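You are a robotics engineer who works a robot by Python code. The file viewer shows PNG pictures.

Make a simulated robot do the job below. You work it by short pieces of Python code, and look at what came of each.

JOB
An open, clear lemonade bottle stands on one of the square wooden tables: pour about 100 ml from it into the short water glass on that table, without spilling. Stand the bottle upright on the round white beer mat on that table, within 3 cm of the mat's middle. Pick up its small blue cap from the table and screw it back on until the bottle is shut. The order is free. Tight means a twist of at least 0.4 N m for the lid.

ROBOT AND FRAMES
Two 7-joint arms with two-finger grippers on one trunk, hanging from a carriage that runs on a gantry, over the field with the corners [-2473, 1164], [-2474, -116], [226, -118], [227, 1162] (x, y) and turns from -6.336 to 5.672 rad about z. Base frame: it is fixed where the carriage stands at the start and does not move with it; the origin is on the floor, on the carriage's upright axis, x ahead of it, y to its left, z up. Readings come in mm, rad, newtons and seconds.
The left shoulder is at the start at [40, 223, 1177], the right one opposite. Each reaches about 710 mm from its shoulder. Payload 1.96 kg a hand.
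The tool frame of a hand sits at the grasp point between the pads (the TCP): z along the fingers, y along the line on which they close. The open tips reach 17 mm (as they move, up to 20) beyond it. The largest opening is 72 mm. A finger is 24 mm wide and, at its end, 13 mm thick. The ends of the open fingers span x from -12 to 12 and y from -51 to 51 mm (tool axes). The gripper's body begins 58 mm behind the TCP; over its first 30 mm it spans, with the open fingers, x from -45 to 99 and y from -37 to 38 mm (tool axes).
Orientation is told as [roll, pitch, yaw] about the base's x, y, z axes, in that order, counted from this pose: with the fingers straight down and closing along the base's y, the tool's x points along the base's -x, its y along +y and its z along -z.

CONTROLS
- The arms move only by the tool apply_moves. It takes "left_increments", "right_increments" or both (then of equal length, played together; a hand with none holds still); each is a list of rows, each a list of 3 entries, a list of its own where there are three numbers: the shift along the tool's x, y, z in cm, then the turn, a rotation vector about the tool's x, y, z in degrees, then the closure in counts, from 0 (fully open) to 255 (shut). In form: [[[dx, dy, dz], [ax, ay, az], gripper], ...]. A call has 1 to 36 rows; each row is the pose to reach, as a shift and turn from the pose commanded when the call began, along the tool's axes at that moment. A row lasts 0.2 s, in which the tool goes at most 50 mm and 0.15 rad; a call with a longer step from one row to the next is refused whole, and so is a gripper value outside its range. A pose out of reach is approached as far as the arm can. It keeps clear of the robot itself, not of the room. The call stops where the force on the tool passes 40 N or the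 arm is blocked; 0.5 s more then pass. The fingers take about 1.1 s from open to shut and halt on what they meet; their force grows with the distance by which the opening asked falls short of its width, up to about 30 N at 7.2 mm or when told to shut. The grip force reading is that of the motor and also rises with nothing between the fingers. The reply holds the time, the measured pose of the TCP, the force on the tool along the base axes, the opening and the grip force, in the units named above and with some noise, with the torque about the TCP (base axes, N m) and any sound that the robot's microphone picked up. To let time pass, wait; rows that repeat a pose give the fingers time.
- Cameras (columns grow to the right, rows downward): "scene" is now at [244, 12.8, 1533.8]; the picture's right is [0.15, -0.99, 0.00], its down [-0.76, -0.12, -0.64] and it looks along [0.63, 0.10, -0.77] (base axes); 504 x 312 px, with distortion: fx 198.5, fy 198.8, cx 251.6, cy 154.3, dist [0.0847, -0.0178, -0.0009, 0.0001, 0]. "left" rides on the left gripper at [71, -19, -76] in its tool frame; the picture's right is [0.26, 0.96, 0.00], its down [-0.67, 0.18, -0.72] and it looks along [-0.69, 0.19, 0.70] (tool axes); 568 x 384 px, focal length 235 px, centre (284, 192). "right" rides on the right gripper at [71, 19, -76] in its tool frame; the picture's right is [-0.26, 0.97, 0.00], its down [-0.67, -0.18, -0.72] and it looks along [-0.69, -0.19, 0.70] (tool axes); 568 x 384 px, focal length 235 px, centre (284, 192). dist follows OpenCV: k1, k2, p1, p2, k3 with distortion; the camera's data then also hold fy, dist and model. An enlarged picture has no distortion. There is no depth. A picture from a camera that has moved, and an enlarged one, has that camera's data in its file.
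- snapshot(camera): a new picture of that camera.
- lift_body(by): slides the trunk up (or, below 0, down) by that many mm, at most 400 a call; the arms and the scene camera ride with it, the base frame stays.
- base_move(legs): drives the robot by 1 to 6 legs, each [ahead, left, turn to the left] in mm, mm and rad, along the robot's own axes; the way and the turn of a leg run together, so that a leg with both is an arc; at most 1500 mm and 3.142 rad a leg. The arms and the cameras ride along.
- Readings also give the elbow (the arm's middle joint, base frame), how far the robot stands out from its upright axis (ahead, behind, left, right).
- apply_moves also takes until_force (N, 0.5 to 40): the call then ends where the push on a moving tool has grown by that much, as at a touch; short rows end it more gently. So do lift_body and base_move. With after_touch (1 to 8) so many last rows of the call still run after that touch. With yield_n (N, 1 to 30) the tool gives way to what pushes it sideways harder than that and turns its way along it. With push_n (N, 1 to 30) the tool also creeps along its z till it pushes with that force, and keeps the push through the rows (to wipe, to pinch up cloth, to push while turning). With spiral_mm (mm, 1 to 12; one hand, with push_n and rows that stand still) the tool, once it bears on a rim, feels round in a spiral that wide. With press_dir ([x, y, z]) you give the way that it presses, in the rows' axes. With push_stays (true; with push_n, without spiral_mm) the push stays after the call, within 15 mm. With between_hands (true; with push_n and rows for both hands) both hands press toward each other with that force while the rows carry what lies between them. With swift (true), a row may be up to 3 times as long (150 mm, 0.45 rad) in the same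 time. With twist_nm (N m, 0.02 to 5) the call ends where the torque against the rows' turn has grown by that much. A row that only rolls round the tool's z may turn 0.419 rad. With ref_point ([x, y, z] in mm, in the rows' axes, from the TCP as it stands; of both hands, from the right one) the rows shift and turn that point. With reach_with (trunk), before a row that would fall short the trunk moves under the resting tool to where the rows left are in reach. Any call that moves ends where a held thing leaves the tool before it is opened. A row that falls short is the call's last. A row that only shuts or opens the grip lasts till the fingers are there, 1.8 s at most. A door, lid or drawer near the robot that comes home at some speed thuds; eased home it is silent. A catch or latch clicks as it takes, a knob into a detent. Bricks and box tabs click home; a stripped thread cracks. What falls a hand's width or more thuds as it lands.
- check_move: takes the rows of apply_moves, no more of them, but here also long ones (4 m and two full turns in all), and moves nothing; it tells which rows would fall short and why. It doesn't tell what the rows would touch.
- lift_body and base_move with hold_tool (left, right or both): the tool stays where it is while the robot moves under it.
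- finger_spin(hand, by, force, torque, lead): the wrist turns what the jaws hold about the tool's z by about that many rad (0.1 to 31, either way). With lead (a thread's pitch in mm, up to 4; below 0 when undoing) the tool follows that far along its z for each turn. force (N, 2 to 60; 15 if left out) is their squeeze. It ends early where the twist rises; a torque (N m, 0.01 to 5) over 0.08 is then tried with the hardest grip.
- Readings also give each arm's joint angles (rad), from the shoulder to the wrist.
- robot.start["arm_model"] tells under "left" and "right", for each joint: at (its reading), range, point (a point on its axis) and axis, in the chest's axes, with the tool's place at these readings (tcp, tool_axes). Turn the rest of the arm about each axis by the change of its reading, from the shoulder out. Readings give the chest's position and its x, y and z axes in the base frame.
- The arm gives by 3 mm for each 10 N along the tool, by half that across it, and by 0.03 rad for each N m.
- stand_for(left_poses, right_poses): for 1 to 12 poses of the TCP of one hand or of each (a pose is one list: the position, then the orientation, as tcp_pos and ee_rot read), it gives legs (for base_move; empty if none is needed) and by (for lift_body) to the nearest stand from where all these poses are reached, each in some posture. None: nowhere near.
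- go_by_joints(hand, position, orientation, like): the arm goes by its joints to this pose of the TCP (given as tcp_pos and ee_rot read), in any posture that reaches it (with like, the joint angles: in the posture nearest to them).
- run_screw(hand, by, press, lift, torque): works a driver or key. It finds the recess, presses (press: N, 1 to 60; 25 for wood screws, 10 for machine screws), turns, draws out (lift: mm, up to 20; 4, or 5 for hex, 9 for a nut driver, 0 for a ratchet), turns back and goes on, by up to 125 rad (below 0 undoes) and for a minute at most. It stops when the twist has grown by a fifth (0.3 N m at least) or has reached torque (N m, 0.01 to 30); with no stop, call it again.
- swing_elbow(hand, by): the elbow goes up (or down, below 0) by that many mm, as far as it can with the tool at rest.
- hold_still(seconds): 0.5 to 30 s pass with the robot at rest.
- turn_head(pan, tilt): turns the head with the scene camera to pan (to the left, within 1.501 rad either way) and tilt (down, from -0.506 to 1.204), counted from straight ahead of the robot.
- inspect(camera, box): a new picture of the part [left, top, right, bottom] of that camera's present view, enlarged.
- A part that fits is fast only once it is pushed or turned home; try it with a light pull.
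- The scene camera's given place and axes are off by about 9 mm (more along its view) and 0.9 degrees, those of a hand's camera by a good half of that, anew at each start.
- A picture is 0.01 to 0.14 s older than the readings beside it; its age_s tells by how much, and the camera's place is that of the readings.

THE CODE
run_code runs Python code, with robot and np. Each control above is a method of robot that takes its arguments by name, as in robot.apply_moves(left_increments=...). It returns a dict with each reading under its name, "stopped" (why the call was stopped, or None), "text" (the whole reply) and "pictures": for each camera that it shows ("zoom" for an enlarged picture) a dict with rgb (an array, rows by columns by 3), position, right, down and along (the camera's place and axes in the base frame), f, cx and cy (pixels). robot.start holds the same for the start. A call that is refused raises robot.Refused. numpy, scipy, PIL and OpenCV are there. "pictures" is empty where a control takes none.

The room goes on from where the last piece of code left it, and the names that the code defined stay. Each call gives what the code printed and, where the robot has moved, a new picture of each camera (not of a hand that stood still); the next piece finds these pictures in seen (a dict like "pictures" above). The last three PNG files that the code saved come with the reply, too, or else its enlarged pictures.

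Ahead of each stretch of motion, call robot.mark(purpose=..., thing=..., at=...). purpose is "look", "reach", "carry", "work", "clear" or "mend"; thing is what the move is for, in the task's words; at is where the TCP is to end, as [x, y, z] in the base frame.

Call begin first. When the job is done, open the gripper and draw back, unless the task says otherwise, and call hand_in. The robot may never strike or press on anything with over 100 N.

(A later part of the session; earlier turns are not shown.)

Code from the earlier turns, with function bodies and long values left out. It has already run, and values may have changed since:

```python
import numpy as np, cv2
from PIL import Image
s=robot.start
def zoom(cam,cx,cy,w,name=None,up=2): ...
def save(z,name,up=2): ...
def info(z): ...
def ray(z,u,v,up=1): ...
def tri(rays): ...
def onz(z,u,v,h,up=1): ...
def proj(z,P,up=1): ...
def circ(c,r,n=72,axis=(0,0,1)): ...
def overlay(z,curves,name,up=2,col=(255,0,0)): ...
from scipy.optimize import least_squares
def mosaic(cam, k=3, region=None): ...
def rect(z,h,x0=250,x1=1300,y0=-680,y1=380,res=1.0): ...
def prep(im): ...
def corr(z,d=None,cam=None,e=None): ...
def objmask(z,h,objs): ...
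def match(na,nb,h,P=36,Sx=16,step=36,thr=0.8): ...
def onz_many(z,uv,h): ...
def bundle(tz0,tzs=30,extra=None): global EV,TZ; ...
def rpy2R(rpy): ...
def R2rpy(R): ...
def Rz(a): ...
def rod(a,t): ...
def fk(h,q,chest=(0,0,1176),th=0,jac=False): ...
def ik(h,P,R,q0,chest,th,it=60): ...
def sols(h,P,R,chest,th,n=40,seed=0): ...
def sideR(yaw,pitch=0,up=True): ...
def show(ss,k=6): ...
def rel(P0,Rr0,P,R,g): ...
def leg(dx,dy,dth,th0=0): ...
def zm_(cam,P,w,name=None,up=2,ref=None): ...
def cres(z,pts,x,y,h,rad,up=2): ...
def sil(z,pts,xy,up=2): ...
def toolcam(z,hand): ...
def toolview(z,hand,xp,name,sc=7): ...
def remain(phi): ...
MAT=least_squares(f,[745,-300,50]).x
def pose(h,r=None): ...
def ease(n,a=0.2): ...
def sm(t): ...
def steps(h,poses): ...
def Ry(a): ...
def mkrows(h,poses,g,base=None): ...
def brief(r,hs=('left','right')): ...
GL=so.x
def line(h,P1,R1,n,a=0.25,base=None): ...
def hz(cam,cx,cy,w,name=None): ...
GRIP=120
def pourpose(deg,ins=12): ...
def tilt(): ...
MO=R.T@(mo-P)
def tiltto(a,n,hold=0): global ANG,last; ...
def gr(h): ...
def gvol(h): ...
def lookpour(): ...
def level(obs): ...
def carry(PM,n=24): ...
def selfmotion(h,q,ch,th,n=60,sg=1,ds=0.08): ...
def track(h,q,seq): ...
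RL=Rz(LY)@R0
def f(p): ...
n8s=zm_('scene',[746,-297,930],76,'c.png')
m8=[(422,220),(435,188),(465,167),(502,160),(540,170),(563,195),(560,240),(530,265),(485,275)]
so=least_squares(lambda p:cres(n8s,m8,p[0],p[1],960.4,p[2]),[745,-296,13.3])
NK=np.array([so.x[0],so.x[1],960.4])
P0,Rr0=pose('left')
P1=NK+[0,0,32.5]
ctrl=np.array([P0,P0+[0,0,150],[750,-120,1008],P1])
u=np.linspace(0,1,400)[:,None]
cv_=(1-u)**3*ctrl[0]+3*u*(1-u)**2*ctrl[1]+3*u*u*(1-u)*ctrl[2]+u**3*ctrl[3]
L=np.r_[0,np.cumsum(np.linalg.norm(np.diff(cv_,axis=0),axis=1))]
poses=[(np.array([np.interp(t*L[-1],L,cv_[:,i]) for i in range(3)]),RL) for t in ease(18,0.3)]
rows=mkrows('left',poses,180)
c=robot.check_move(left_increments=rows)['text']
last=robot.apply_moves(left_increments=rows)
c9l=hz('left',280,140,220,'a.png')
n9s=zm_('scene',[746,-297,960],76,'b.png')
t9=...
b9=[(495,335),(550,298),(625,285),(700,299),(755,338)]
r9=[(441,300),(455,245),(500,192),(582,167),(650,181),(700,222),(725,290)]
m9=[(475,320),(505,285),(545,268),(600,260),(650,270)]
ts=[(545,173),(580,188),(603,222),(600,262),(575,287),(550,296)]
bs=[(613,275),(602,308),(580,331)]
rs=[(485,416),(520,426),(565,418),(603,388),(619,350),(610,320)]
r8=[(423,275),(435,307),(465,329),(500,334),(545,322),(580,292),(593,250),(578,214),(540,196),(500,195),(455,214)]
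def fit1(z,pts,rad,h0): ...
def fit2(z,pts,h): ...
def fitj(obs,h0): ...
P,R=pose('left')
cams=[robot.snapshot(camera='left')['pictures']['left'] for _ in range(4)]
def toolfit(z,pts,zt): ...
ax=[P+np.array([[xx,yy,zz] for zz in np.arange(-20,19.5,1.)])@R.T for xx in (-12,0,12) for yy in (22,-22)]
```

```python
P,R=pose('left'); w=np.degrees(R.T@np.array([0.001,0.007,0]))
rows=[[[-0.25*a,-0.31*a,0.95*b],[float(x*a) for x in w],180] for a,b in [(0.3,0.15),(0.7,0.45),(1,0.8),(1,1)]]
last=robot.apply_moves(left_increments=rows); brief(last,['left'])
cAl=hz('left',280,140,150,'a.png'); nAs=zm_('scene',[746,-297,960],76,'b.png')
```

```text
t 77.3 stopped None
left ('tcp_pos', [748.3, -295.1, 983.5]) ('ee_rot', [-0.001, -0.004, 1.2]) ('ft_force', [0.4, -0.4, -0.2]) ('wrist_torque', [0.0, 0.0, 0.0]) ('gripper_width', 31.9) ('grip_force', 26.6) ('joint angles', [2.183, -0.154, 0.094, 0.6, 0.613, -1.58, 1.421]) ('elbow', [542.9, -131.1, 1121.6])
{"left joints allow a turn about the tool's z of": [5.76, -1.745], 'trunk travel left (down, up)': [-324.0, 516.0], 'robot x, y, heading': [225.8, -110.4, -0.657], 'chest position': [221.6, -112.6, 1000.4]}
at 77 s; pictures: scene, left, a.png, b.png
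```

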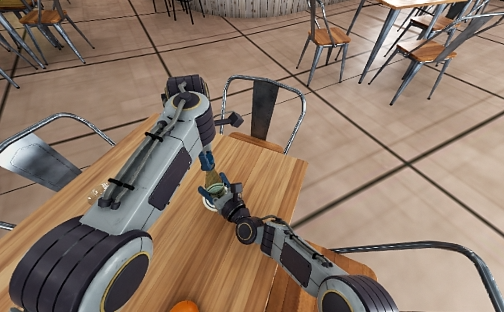

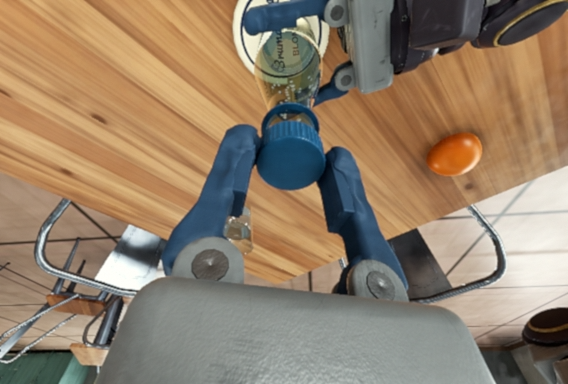

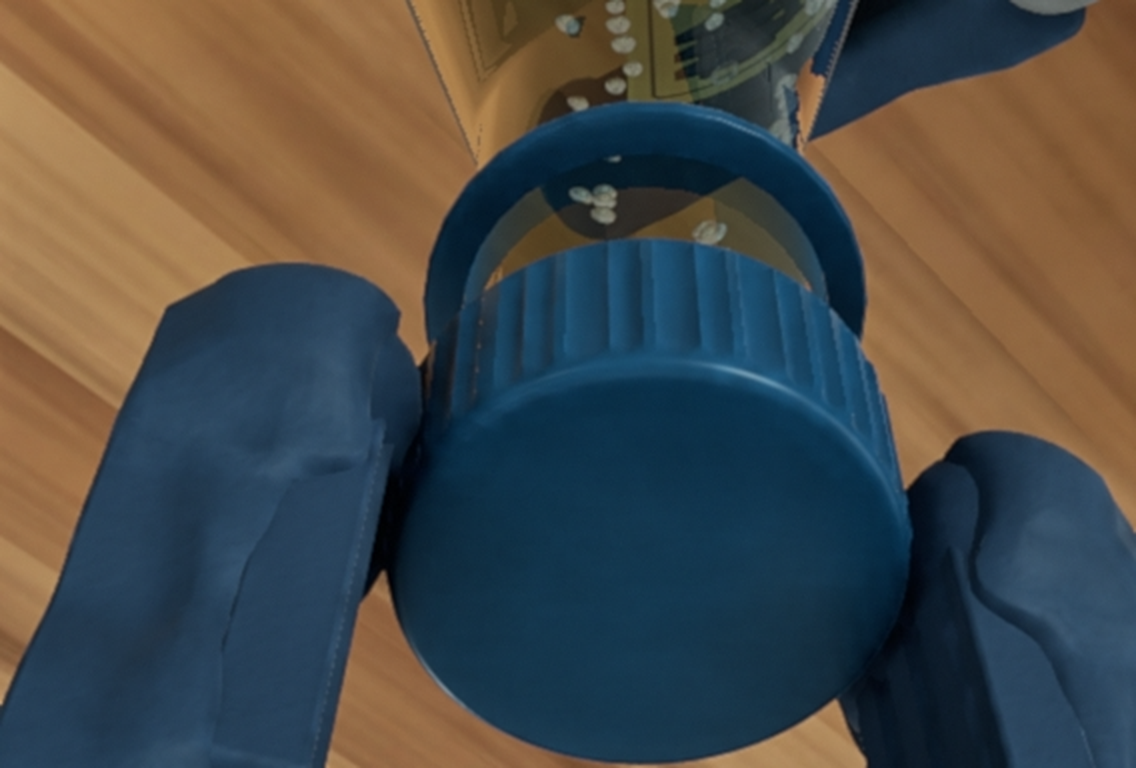

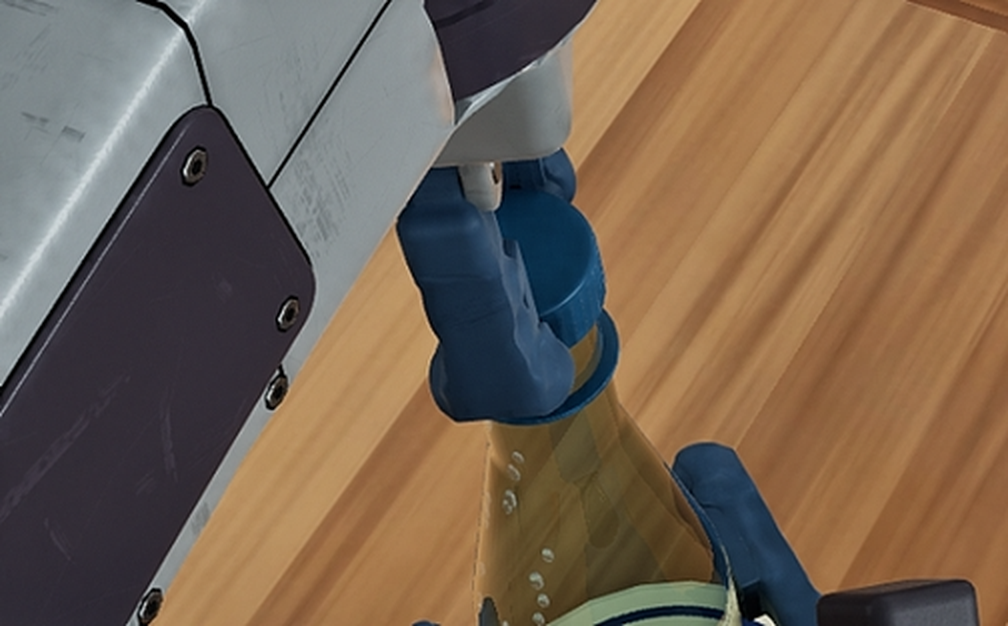

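```python
tA=[(386,560),(405,640),(470,714),(560,753),(650,764),(760,744),(850,685),(900,605),(910,540),(870,455),(790,393),(670,360),(540,385),(450,440)]
bA=[(460,310),(520,268),(640,238),(740,254),(820,298),(860,345)]
rA=[(424,305),(440,230),(490,160),(560,117),(640,101),(720,111),(790,147),(845,215),(866,305)]
tsA=[(540,190),(572,204),(595,238),(593,277),(568,303),(542,313)]
bsA=[(606,288),(596,322),(572,345)]
rsA=[(530,425),(565,418),(603,388),(619,350),(610,320)]
a,_=fitj([(cAl,tA),(nAs,tsA)],976); b,_=fitj([(cAl,bA),(nAs,bsA)],963); c,_=fitj([(cAl,rA),(nAs,rsA)],946); print(a,b,c)
off=c[:2]-(a[:2]+b[:2])/2; print(off)
assert np.linalg.norm(off)<1.5
P,R=pose('left'); o=R.T@np.array([*off,0])/10
rows=[[[float(o[0]),float(o[1]),d/10],[0,0,0],180] for d in np.arange(1.5,17,1.5)]
last=robot.apply_moves(left_increments=rows,until_force=4); brief(last)
cBl=hz('left',280,140,150,'a.png'); nBs=zm_('scene',[746,-297,960],76,'b.png')
```

```text
[ 746.42 -297.16  976.47   15.98] [ 746.64 -297.34  963.61   15.99] [ 746.25 -296.6   944.88   16.28]
[-0.28  0.65]
t 79.7 stopped stopped in row 9 (left hand): the force on the tool changed by as much as was asked; the commanded pose now lies on the row's line, as far along as the tool got
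left ('tcp_pos', [748.3, -295.1, 972.2]) ('ee_rot', [0.001, -0.004, 1.198]) ('ft_force', [-0.2, -0.7, 0.2]) ('wrist_torque', [0.0, -0.03, 0.01]) ('gripper_width', 31.9) ('grip_force', 26.3) ('joint angles', [2.187, -0.147, 0.124, 0.642, 0.642, -1.534, 1.401]) ('elbow', [542.9, -131.1, 1121.6])
right ('tcp_pos', [750.4, -296.8, 842.4]) ('ee_rot', [2.811, 1.565, -0.116]) ('ft_force', [0.7, 0.7, -0.9]) ('wrist_torque', [0.03, -0.02, -0.01]) ('gripper_width', 60.1) ('grip_force', 28.3) ('joint angles', [1.602, -0.286, 0.55, 0.949, -0.562, 0.529, 2.218]) ('elbow', [364.1, -393.3, 984.2])
{"left joints allow a turn about the tool's z of": [5.76, -1.92], 'trunk travel left (down, up)': [-324.0, 516.0], 'robot x, y, heading': [225.8, -110.4, -0.657], 'chest position': [221.7, -112.7, 1000.3], 'stopped in row 9 (left hand)': "the force on the tool changed by as much as was asked; the commanded pose now lies on the row's line, as far along as the tool got"}
at 80 s; pictures: scene, right, left, a.png, b.png
```

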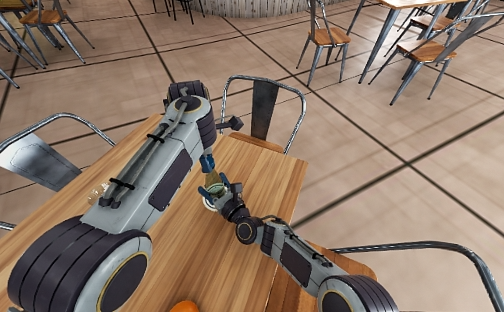

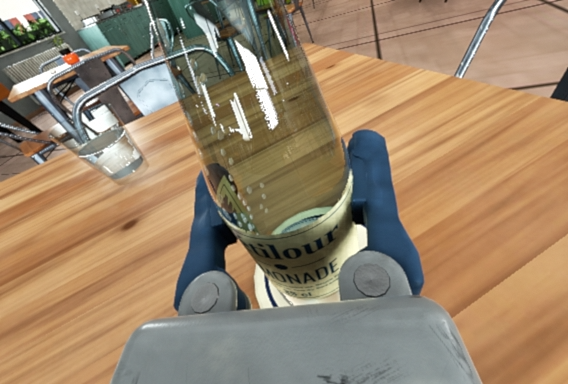

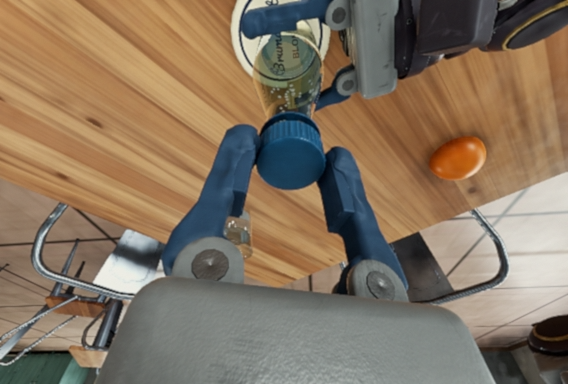

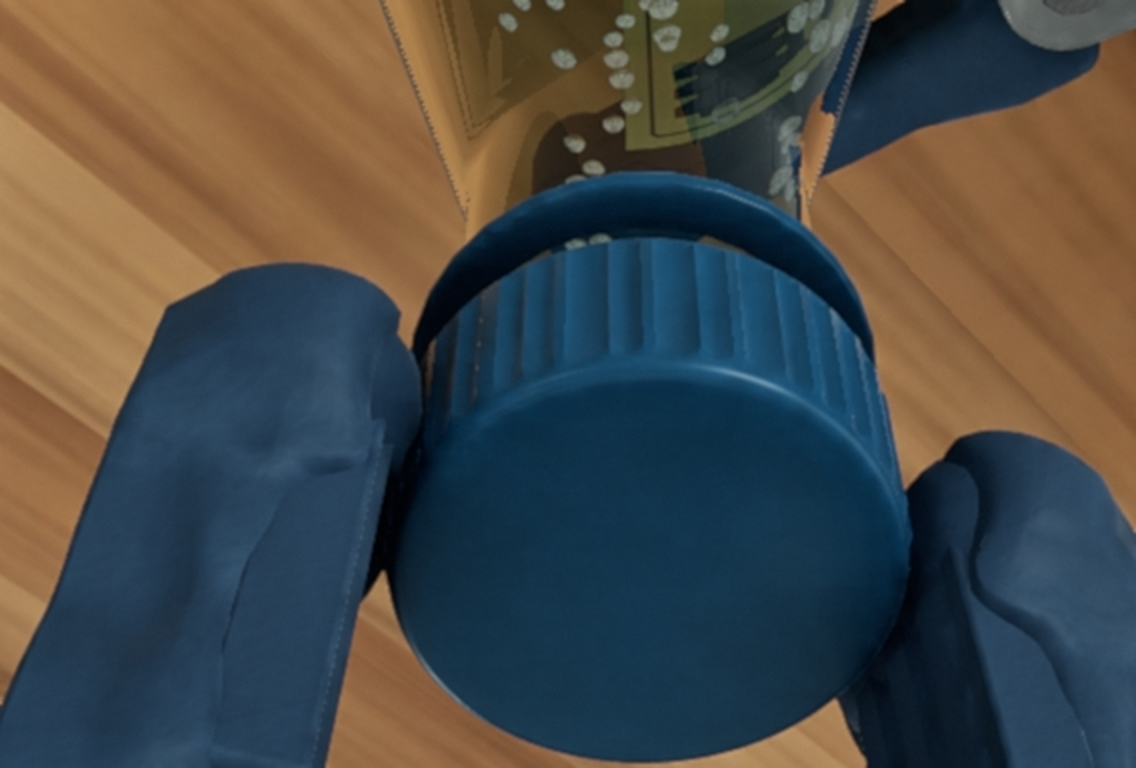

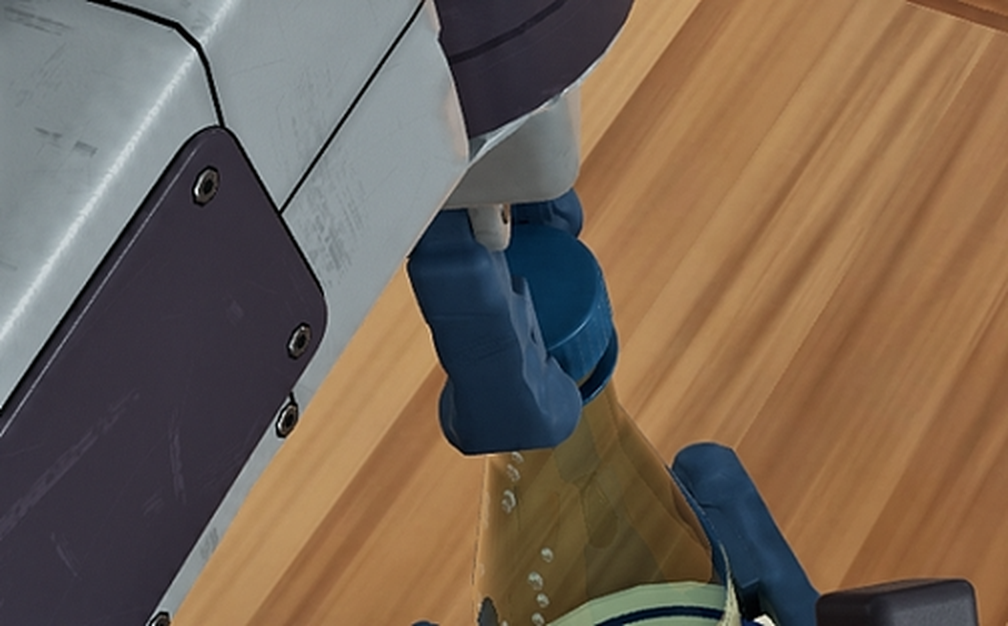

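```python
robot.mark(purpose='work',thing='screw the small blue cap onto the lemonade bottle',at=[748.,-295.,969.])
rows=[[[0,0,0],[0,0,0],180]]+[[[0,0,0],[0,0,float(240*t)],180] for t in ease(22,0.15)]
print(robot.check_move(left_increments=rows)['text'])
last=robot.apply_moves(left_increments=rows,push_n=4,twist_nm=0.5); brief(last)
cBl=hz('left',280,140,150,'a.png'); nBs=zm_('scene',[746,-297,940],90,'b.png')
```

```text
every row is in reach
t 84.7 stopped None
left ('tcp_pos', [747.9, -296.5, 969.6]) ('ee_rot', [0.004, 0.0, -2.991]) ('ft_force', [-1.6, -2.5, 3.7]) ('wrist_torque', [-0.31, -0.1, 0.01]) ('gripper_width', 31.9) ('grip_force', 26.4) ('joint angles', [2.028, 0.03, 0.096, 0.384, -0.909, -1.689, -1.417]) ('elbow', [588.5, -105.3, 1088.9])
right ('tcp_pos', [753.2, -296.1, 841.2]) ('ee_rot', [0.625, 1.567, -2.304]) ('ft_force', [1.7, 2.8, -0.2]) ('wrist_torque', [0.02, 0.11, -0.04]) ('gripper_width', 60.1) ('grip_force', 28.1) ('joint angles', [1.607, -0.286, 0.555, 0.955, -0.55, 0.527, 2.222]) ('elbow', [367.7, -393.6, 988.1])
{"left joints allow a turn about the tool's z of": [1.571, -6.109], 'trunk travel left (down, up)': [-324.0, 516.0], 'robot x, y, heading': [225.8, -110.4, -0.657], 'chest position': [222.7, -112.0, 1000.9]}
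at 85 s; pictures: scene, right, left, a.png, b.png
```

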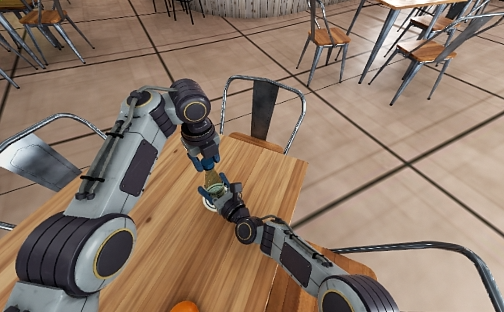

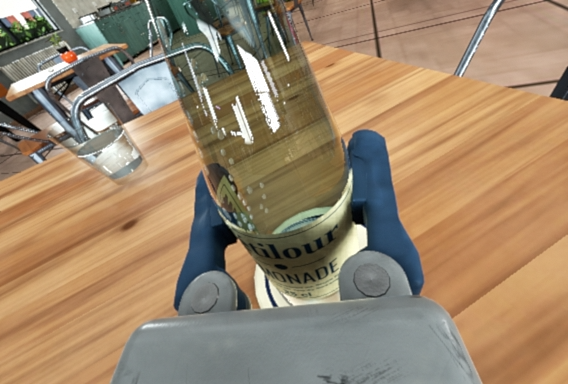

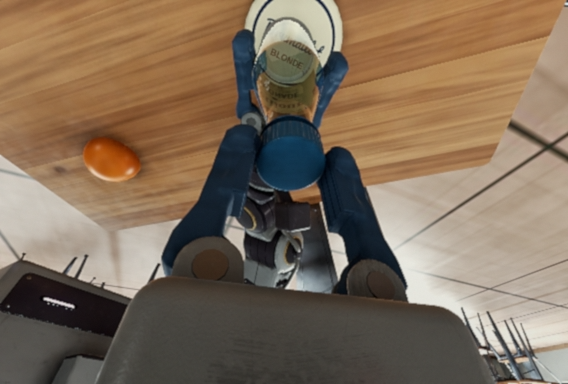

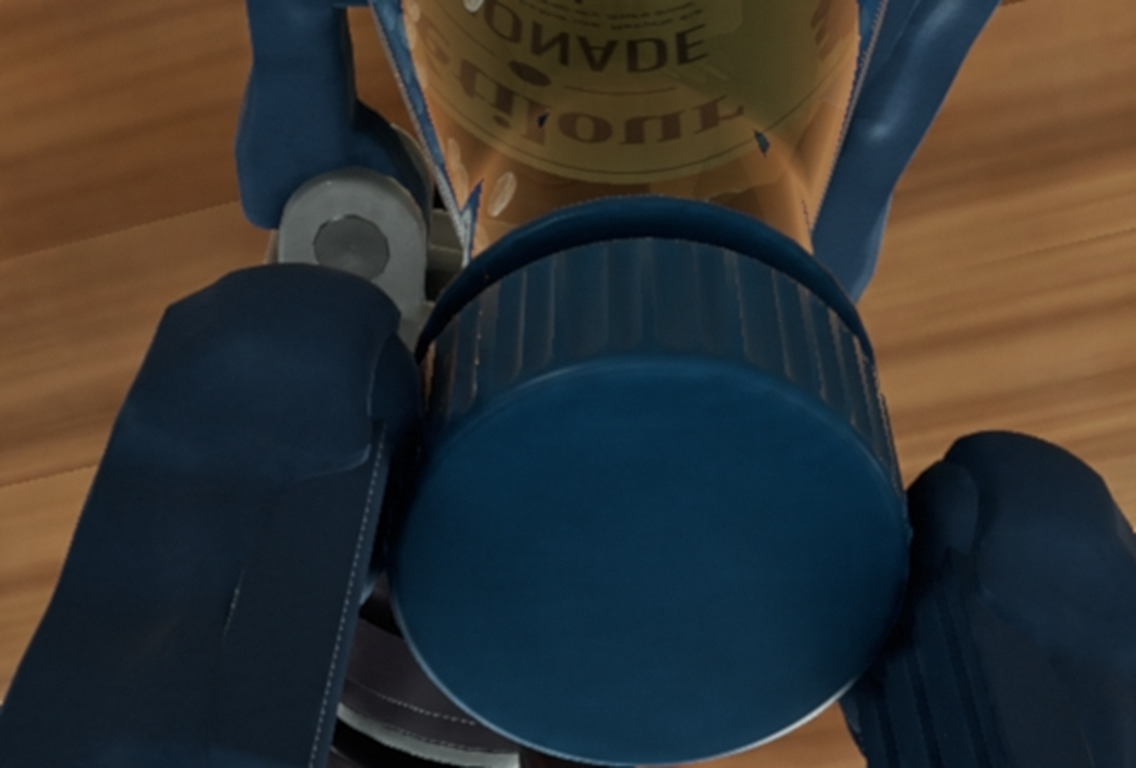

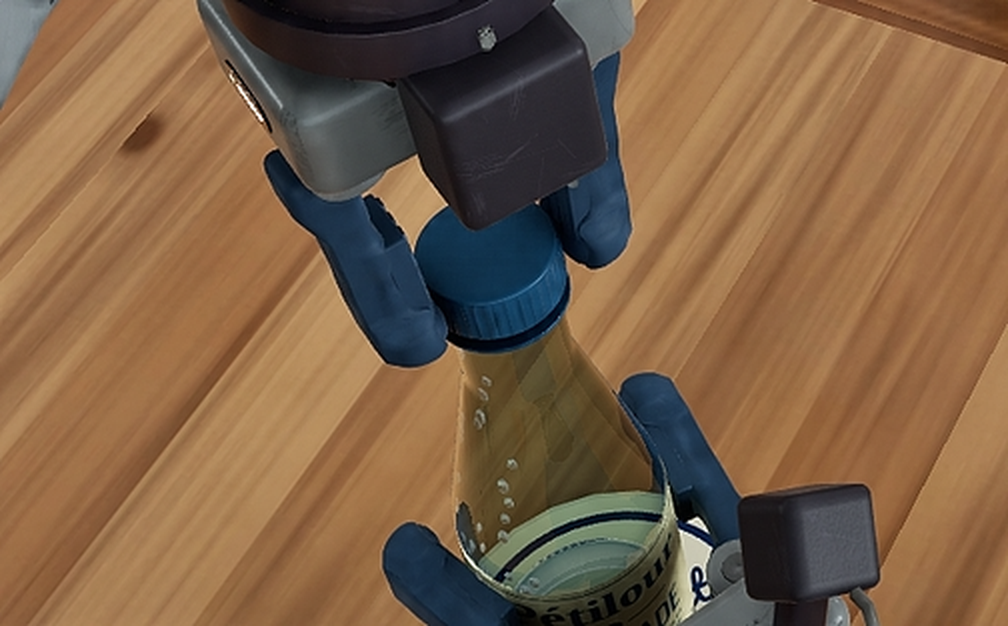

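```python
lab0=hz('right',295,240,200)
last=robot.finger_spin(hand='left',by=7,force=25,torque=0.6,lead=3); print(last['text'])
cBl=hz('left',280,140,190,'a.png'); nBs=zm_('scene',[746,-297,940],90,'b.png')
lab1=hz('right',295,240,200); Image.fromarray(np.hstack([lab0['rgb'],lab1['rgb']])).save('c.png')
```

```text
time_s: 94.2
left_tcp_pos: [748.7, -297.3, 968.9]
left_ee_rot: [-0.001, 0.001, -3.074]
left_ft_force: [0.3, -0.7, -0.4]
left_mean force: [-0.12, 0.68, 0.26]
left_wrist_torque: [0.0, 0.0, 0.0]
left_gripper_width: 47.6
left_grip_force: 0.2
left_joint angles: [2.068, 0.012, 0.042, 0.456, -0.812, -1.634, -1.602]
left_elbow: [581.6, -104.1, 1102.5]
right_tcp_pos: [751.1, -296.8, 841.1]
right_ee_rot: [2.71, 1.565, -0.216]
right_ft_force: [-0.5, -0.7, 0.1]
right_mean force: [0.32, -1.23, 0.29]
right_wrist_torque: [0.02, 0.0, 0.01]
right_gripper_width: 60.1
right_grip_force: 27.8
right_joint angles: [1.602, -0.286, 0.548, 0.949, -0.564, 0.531, 2.217]
right_elbow: [369.8, -395.0, 988.3]
trunk travel left (down, up): [-324.0, 516.0]
robot x, y, heading: [225.8, -110.4, -0.657]
stands out: [595.0, 94.0, 275.0, 286.0]
chest position: [221.4, -112.7, 1001.7]
chest axes: [[0.7943, -0.6075, 0.0], [0.6075, 0.7943, 0.0], [0.0, 0.0, 1.0]]
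head pan, tilt: [0.15, 0.878]
fingers rolled: 0.785
strokes: 2
stopped: the twist at the wrist rose to the torque asked for
at 94 s; pictures: scene, right, left, a.png, b.png, c.png
```

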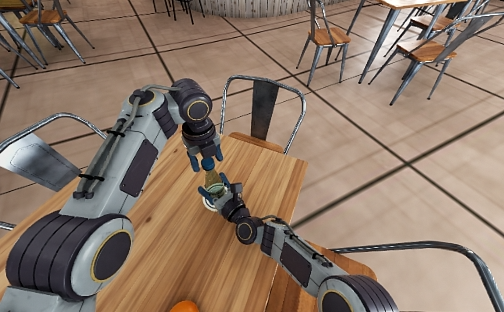

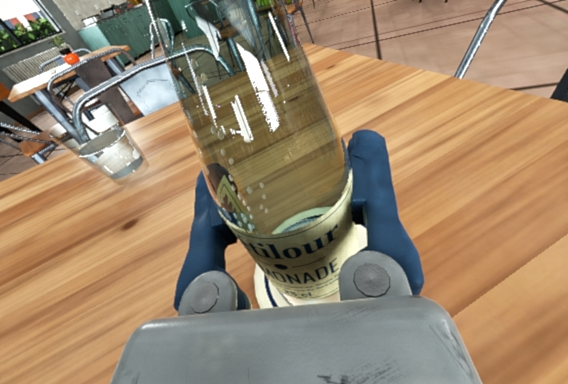

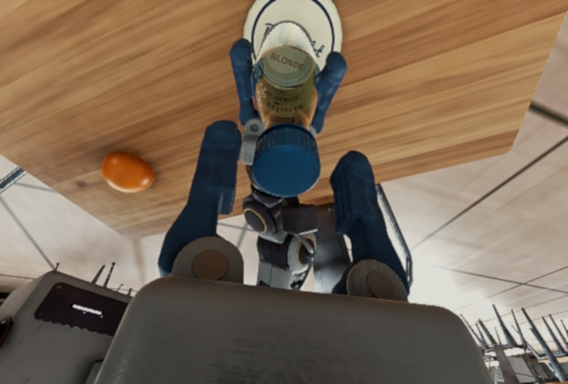

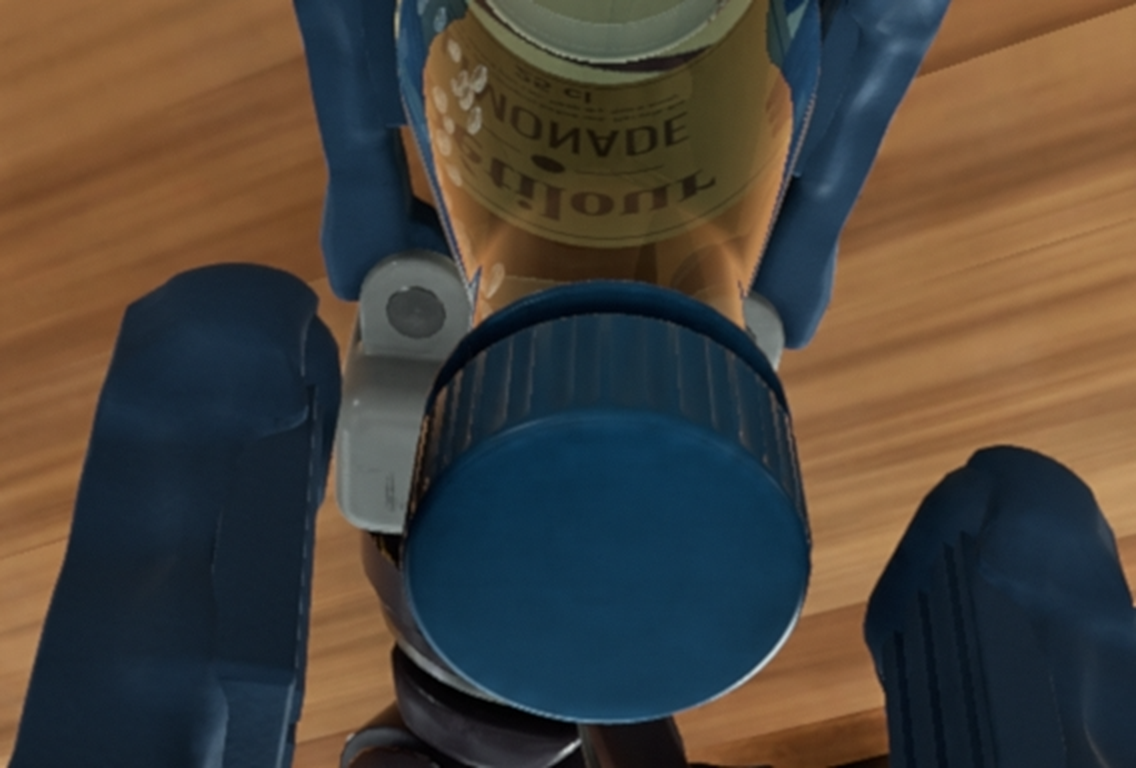

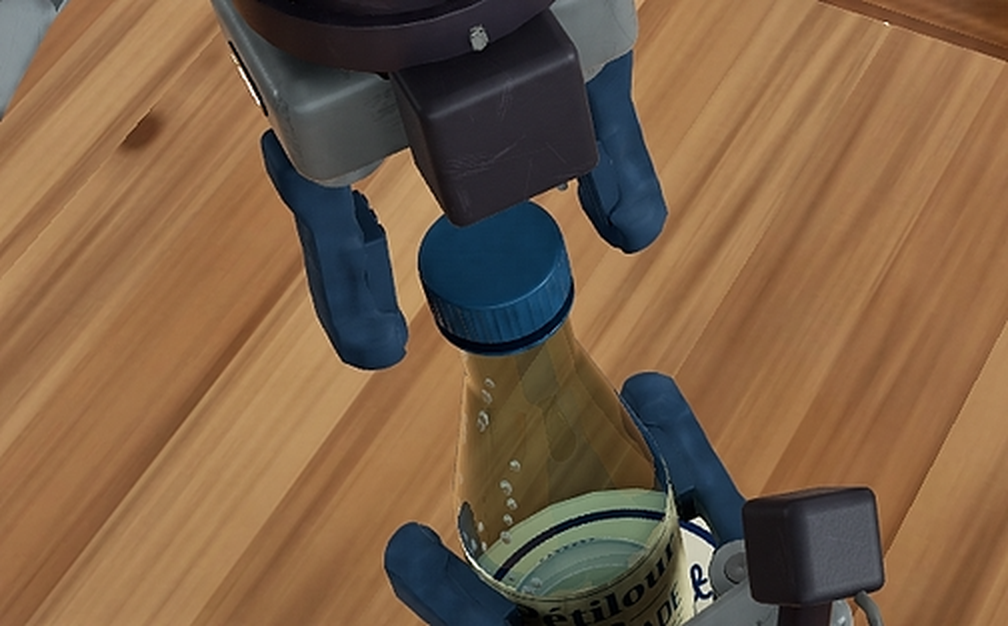

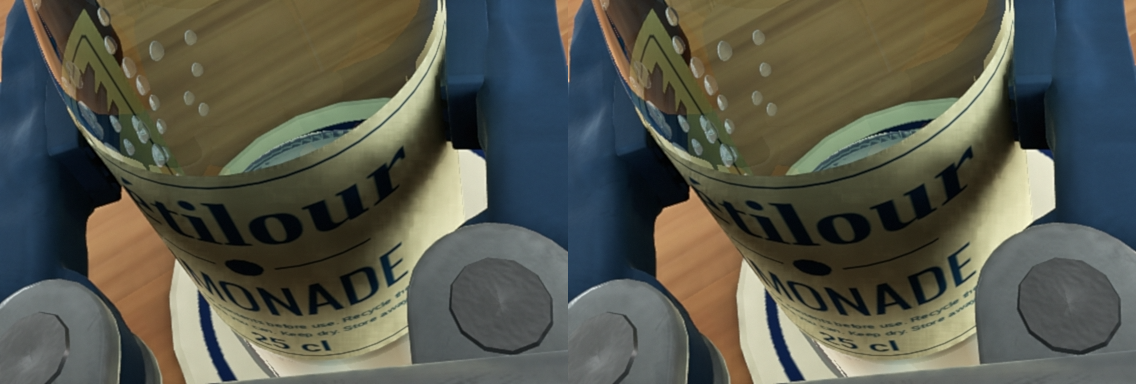

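```python
tL=[(404,565),(420,625),(475,686),(550,717),(620,722),(700,704),(770,655),(808,585),(795,505),(740,445),(670,414),(600,408),(520,427),(450,475)]
bL=[(450,378),(500,339),(560,317),(615,312),(680,325),(740,359),(775,400)]
rL=[(440,372),(480,323),(540,290),(605,280),(680,291),(740,330),(778,380)]
tS=[(418,262),(424,238),(440,220),(520,201),(548,213),(562,240),(552,275),(520,299),(480,307),(440,296)]
bS=[(440,325),(465,340),(495,343),(530,333),(560,309),(573,280)]
rS=[(455,345),(490,356),(530,348),(560,327),(575,297)]
print('top',fitj([(cBl,tL),(nBs,tS)],961),'bot',fitj([(cBl,bL),(nBs,bS)],948),'ring',fitj([(cBl,rL),(nBs,rS)],945))
def tres(z,pts,c,n,rad):
    zc=corr(z); out=[]
    for u,v in pts:
        o,d=ray(zc,u,v,2); p=o+d*((c-o)@n)/(d@n); out.append(np.linalg.norm(p-c)-rad)
    return out
def f(p):
    n=np.array([p[4],p[5],1]); return np.r_[tres(cBl,tL,p[:3],n,p[3]),tres(nBs,tS,p[:3]+[0,p[6],0],n,p[7])]
so=least_squares(f,[747,-296,961,16,0,0,0,16]); print(so.x,np.degrees(so.x[4:6]),np.std(so.fun))
```

```text
top (array([ 747.02, -296.8 ,  963.28,   15.97]), np.float64(0.51)) bot (array([ 746.67, -296.51,  951.21,   16.66]), np.float64(0.39)) ring (array([ 746.77, -296.96,  944.78,   15.94]), np.float64(0.4))
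[ 746.99 -297.54  963.02   15.8     0.04   -0.02    1.4    16.19] [ 2.4  -1.42] 0.10875231050915098
at 94 s; pictures: none, as the robot has not moved
```

```python
cC=hz('left',286,150,100); nC=zm_('scene',[747,-297,955],76)
def crop(z,box,k,name):
    im=Image.fromarray((255*(z['rgb']/255.)**0.6).astype(np.uint8)).crop(box); im.resize((im.width*k,im.height*k),Image.LANCZOS).save(name)
def unwrap(z,c,rad,a0,a1,sc=14):
    zc=corr(z); A,H=np.meshgrid(np.radians(np.linspace(a0,a1,900)),np.arange(968,938,-1/sc))
    Pp=np.stack([c[0]+rad*np.cos(A.ravel()),c[1]+rad*np.sin(A.ravel()),H.ravel()],1)
    uv=proj(zc,Pp).reshape(*A.shape,2).astype(np.float32)
    im=cv2.remap(z['rgb'],uv[...,0],uv[...,1],cv2.INTER_CUBIC); im=(255*(im/255.)**0.55).astype(np.uint8)
    for h in range(940,968,2):
        for x in range(0,900,30): cv2.circle(im,(x,int((968-h)*sc)),1,(255,0,0) if h%10 else (255,255,0),-1)
    return im
cl,_=fit1(cBl,tL,16.2,962); cs_,_=fit2(nBs,tS,962.5); print(cl,cs_)
Image.fromarray(np.vstack([unwrap(cC,cl,16.2,-50,90),unwrap(nC,cs_,16.2,100,240)])).save('a.png')
crop(nC,(180,90,330,220),6,'b.png'); crop(cC,(0,0,568,384),2,'c.png')
```

```text
[ 746.17 -297.73  962.17] [ 747.48 -296.2    15.95]
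at 94 s; pictures: a.png, b.png, c.png
```

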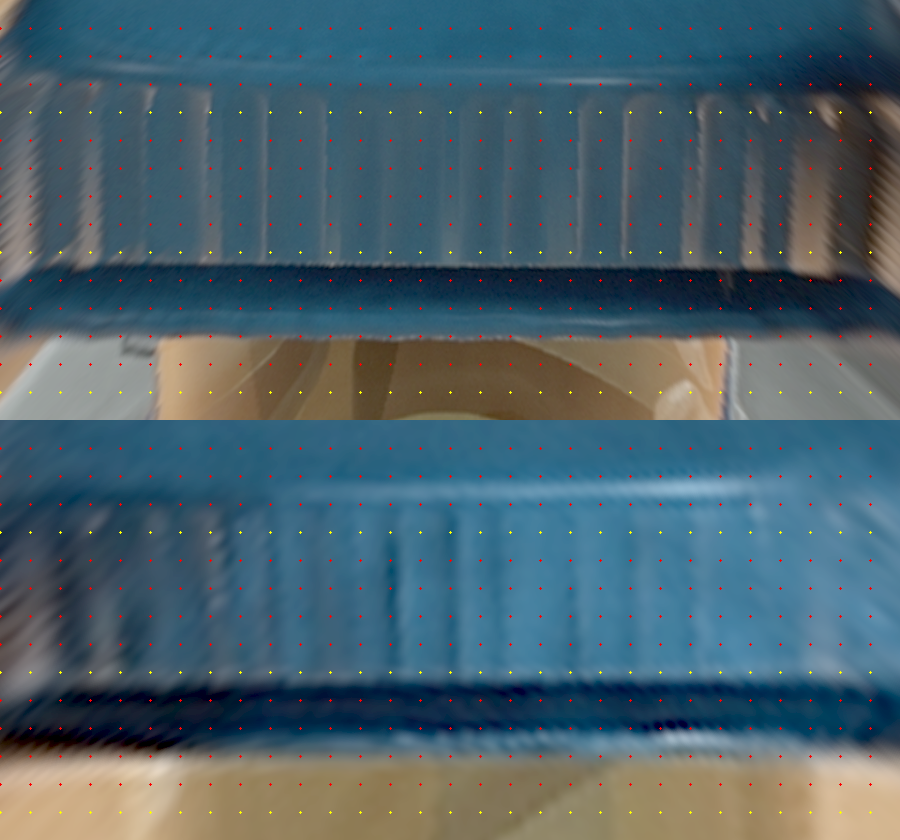

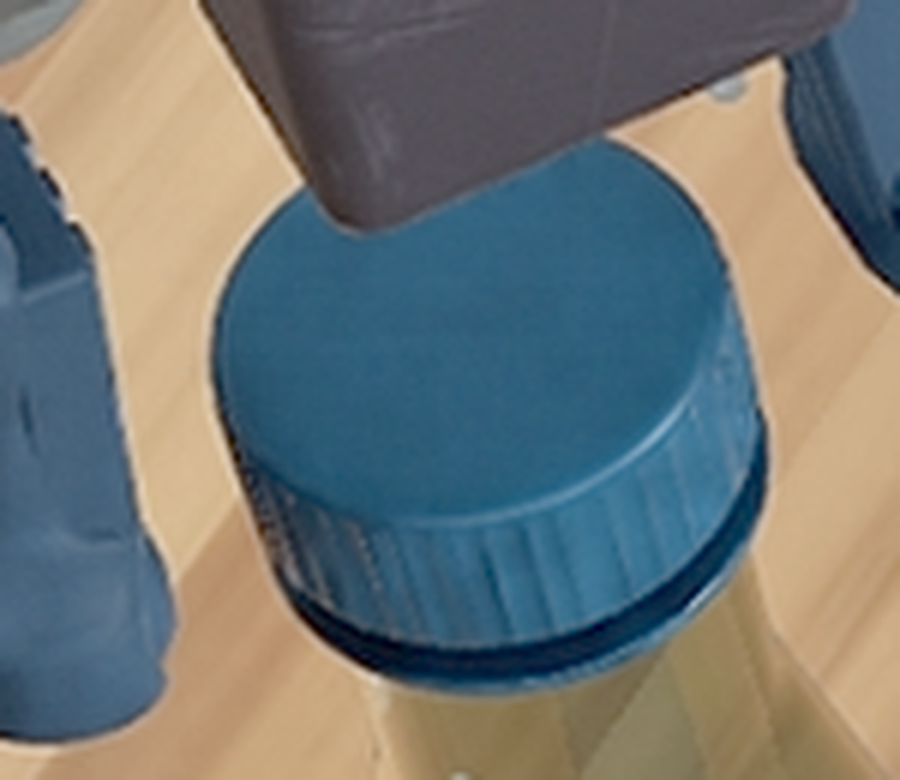

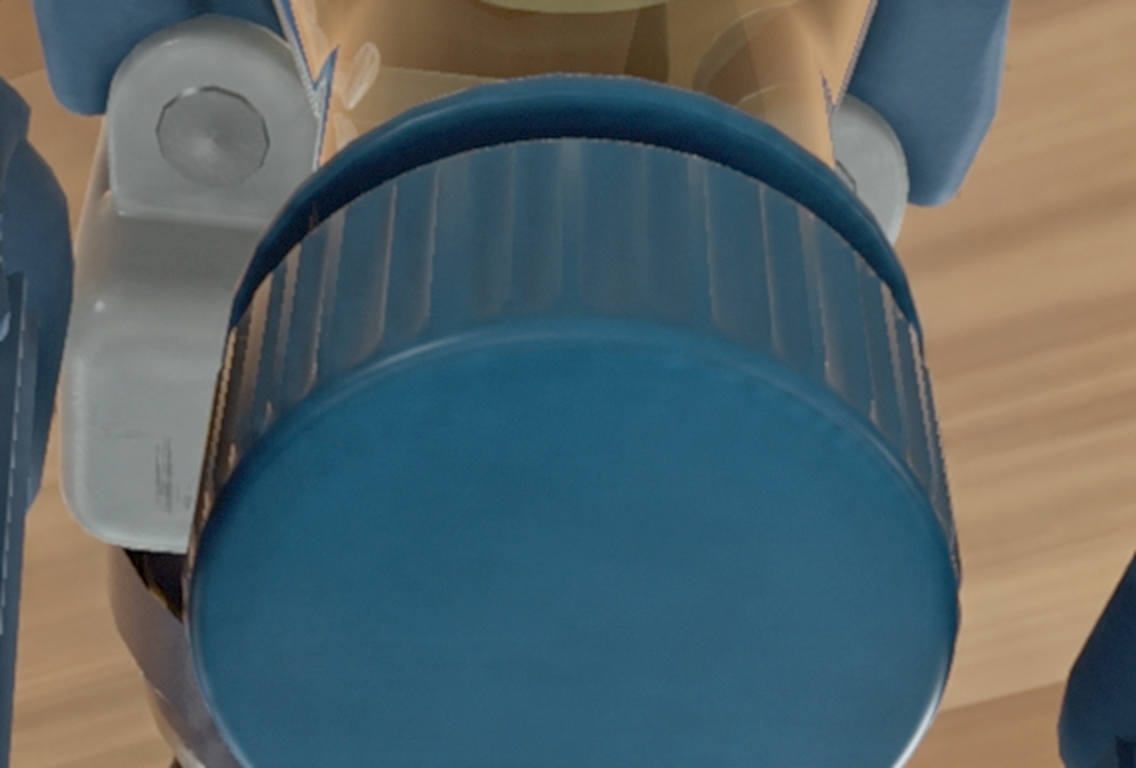

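```python
Pl,Rl=pose('left'); Pr,Rr=pose('right')
ctrl=np.array([Pl,Pl+[-5,0,45],Pl+[-30,30,55],[630,-170,1030]])
cv_=(1-u)**3*ctrl[0]+3*u*(1-u)**2*ctrl[1]+3*u*u*(1-u)*ctrl[2]+u**3*ctrl[3]
L=np.r_[0,np.cumsum(np.linalg.norm(np.diff(cv_,axis=0),axis=1))]
lp=[(np.array([np.interp(t*L[-1],L,cv_[:,i]) for i in range(3)]),Rl) for t in ease(14,0.35)]
print(np.array([p-Pl for p,_ in lp]).round().tolist())
lp+=[lp[-1]]*2
lrows=mkrows('left',lp,[60,30]+[0]*14)
rrows=[[[0,0,0],[0,0,0],g] for g in (GRIP,60,35,10,0,0)]+[[[float(4*t*t),0,float(-11*t)],[0,0,0],0] for t in ease(10,0.35)]
c=robot.check_move(left_increments=lrows,right_increments=rrows)['text']; print(c); assert 'every row' in c
robot.mark(purpose='clear',thing='lemonade bottle',at=[float(a) for a in Pr+Rr@[40,0,-110]])
last=robot.apply_moves(left_increments=lrows,right_increments=rrows); brief(last)
e1=zm_('scene',[750,-298,850],110,'a.png'); e2=zm_('scene',[860,-80,780],130,'b.png'); e3=zm_('right',[750,-298,790],300,'c.png')
```

```text
[[-0.0, 0.0, 2.0], [-1.0, 0.0, 9.0], [-4.0, 3.0, 19.0], [-11.0, 9.0, 32.0], [-23.0, 22.0, 42.0], [-37.0, 37.0, 49.0], [-52.0, 53.0, 53.0], [-66.0, 69.0, 56.0], [-81.0, 86.0, 58.0], [-95.0, 101.0, 59.0], [-105.0, 112.0, 60.0], [-113.0, 121.0, 61.0], [-117.0, 126.0, 61.0], [-119.0, 127.0, 61.0]]
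every row is in reach
t 97.8 stopped None
left ('tcp_pos', [630.3, -168.4, 1029.4]) ('ee_rot', [-0.001, 0.001, -3.074]) ('ft_force', [0.3, 0.6, -0.4]) ('wrist_torque', [-0.01, 0.0, -0.04]) ('gripper_width', 71.5) ('grip_force', 0.0) ('joint angles', [2.902, -0.304, -0.466, 1.67, -1.127, -1.157, -1.744]) ('elbow', [415.6, -61.6, 1240.9])
right ('tcp_pos', [643.7, -320.7, 880.9]) ('ee_rot', [2.793, 1.565, -0.136]) ('ft_force', [0.0, -0.3, -0.1]) ('wrist_torque', [0.0, 0.02, 0.03]) ('gripper_width', 69.3) ('grip_force', 0.0) ('joint angles', [1.908, -0.014, 0.494, 1.709, -0.897, 0.763, 1.862]) ('elbow', [331.2, -453.7, 1064.4])
{"left joints allow a turn about the tool's z of": [0.0, -4.887], "right joints allow a turn about the tool's z of": [2.618, -5.236], 'trunk travel left (down, up)': [-324.0, 516.0], 'robot x, y, heading': [225.8, -110.4, -0.657], 'chest position': [221.4, -112.6, 1002.2]}
at 98 s; pictures: scene, right, left, a.png, b.png, c.png
```

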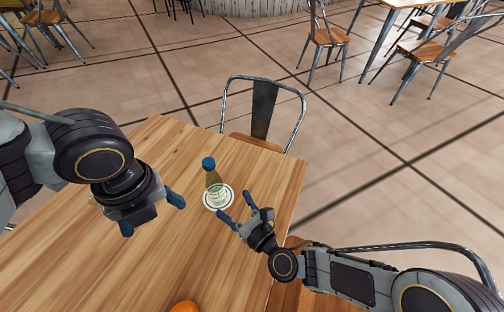

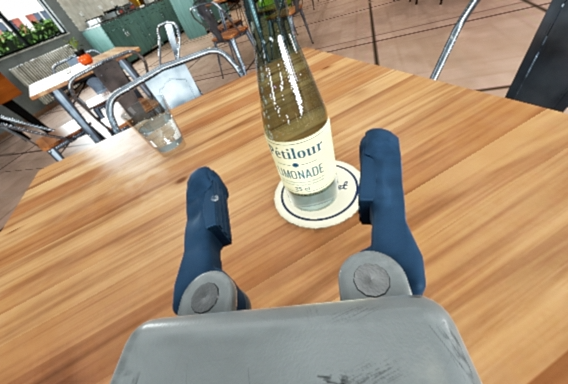

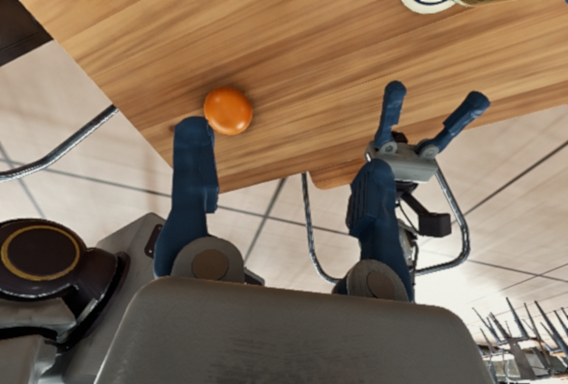

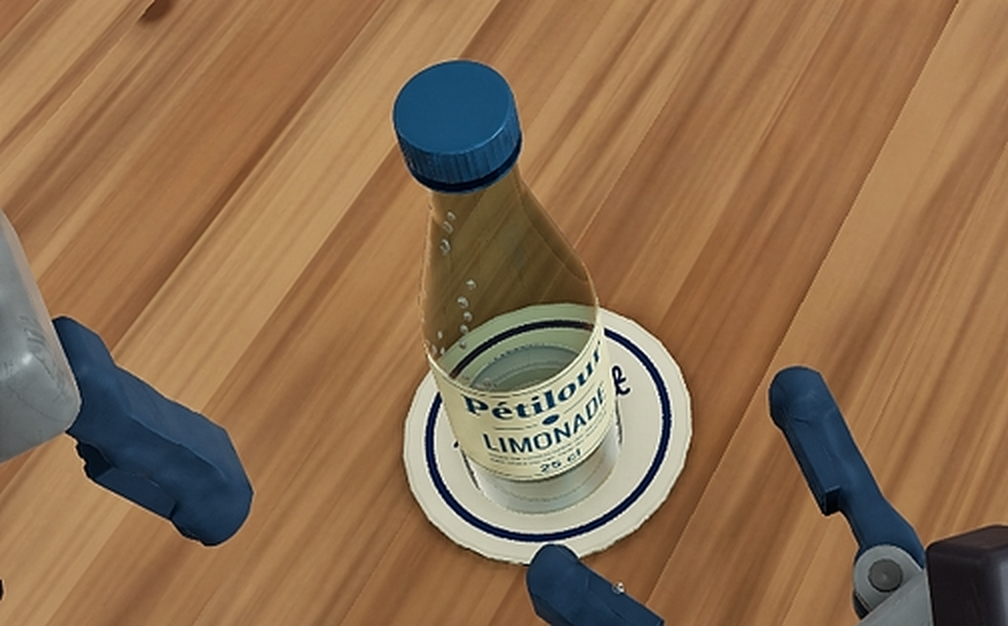

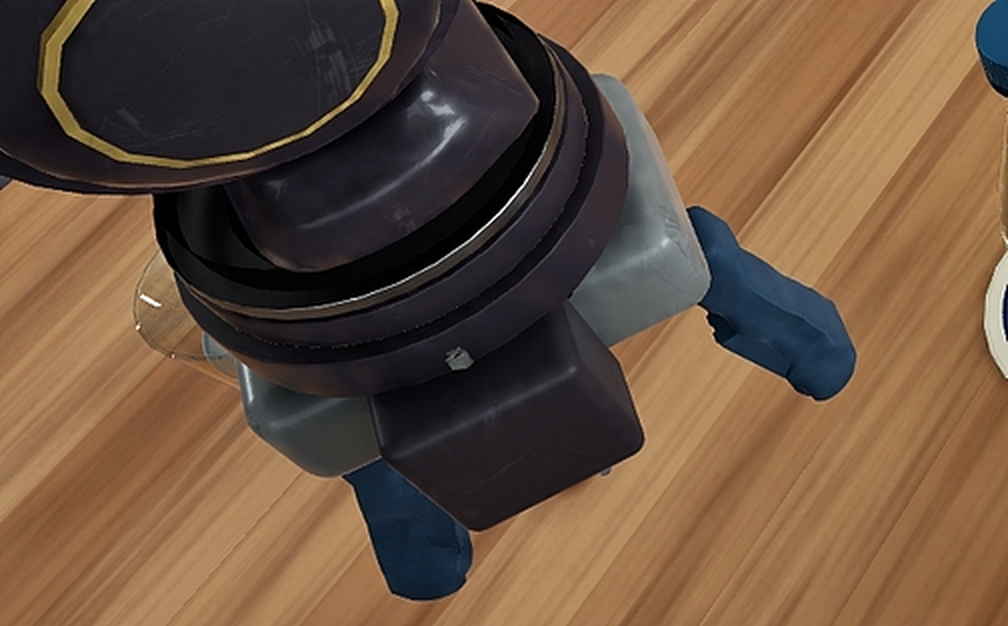

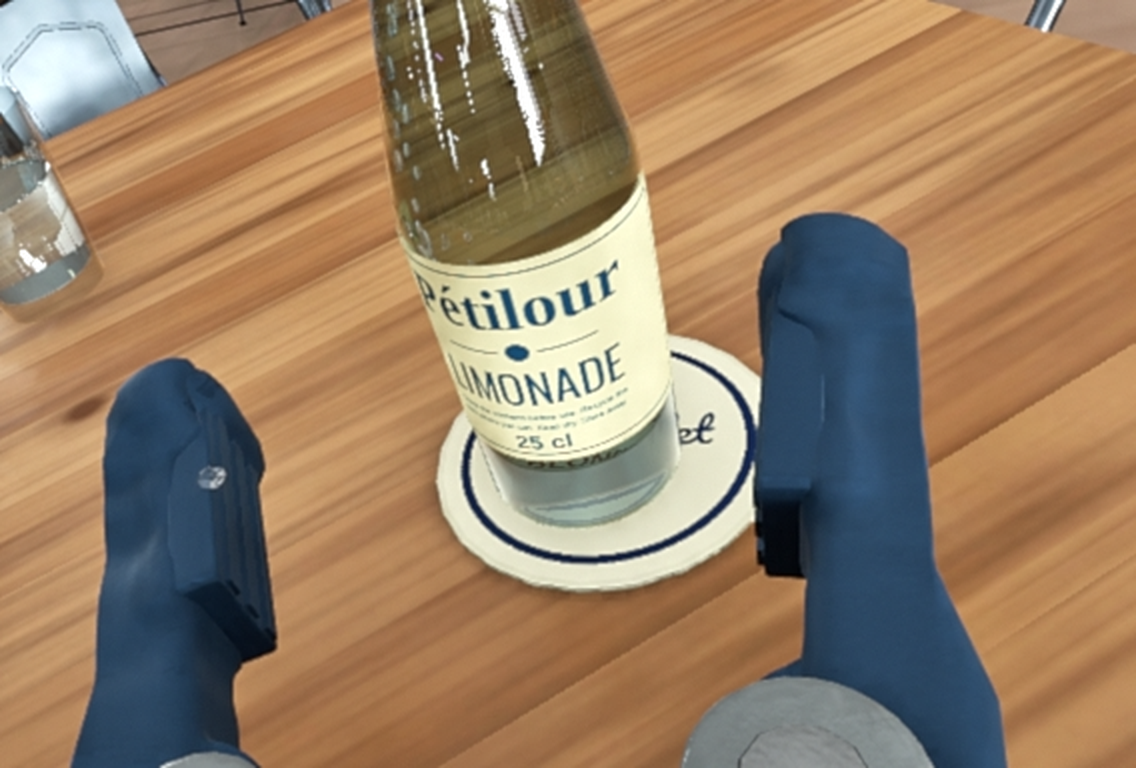

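```python
mt,_=fit2(e1,[(403,445),(425,515),(490,556),(640,520),(692,420),(665,345),(570,303),(415,395)],762)
bt,_=fit2(e1,[(392,120),(410,78),(460,60),(500,76),(514,105),(495,138),(450,154),(410,145)],962.5)
print(mt,bt,np.linalg.norm(mt[:2]-bt[:2]),MAT)
print('orange',onz(corr(dict(seen['left'],cam='left')),228,110,775),onz(corr(dict(s['pictures']['left'],cam='left')),139,40,775))
g=zm_('right',[873,-30,790],150)
overlay(corr(g),[circ([GL[0],GL[1],811],gr(810.2),40),circ([GL[0],GL[1],760],26.3,40)],'a.png')
```

```text
[ 753.69 -302.1    51.75] [ 746.7  -297.89   16.43] 8.168559838906425 [ 754.45 -300.1    51.99]
orange [ 511.01 -118.22  775.  ] [ 497.64 -115.47  775.  ]
at 98 s; pictures: a.png
```

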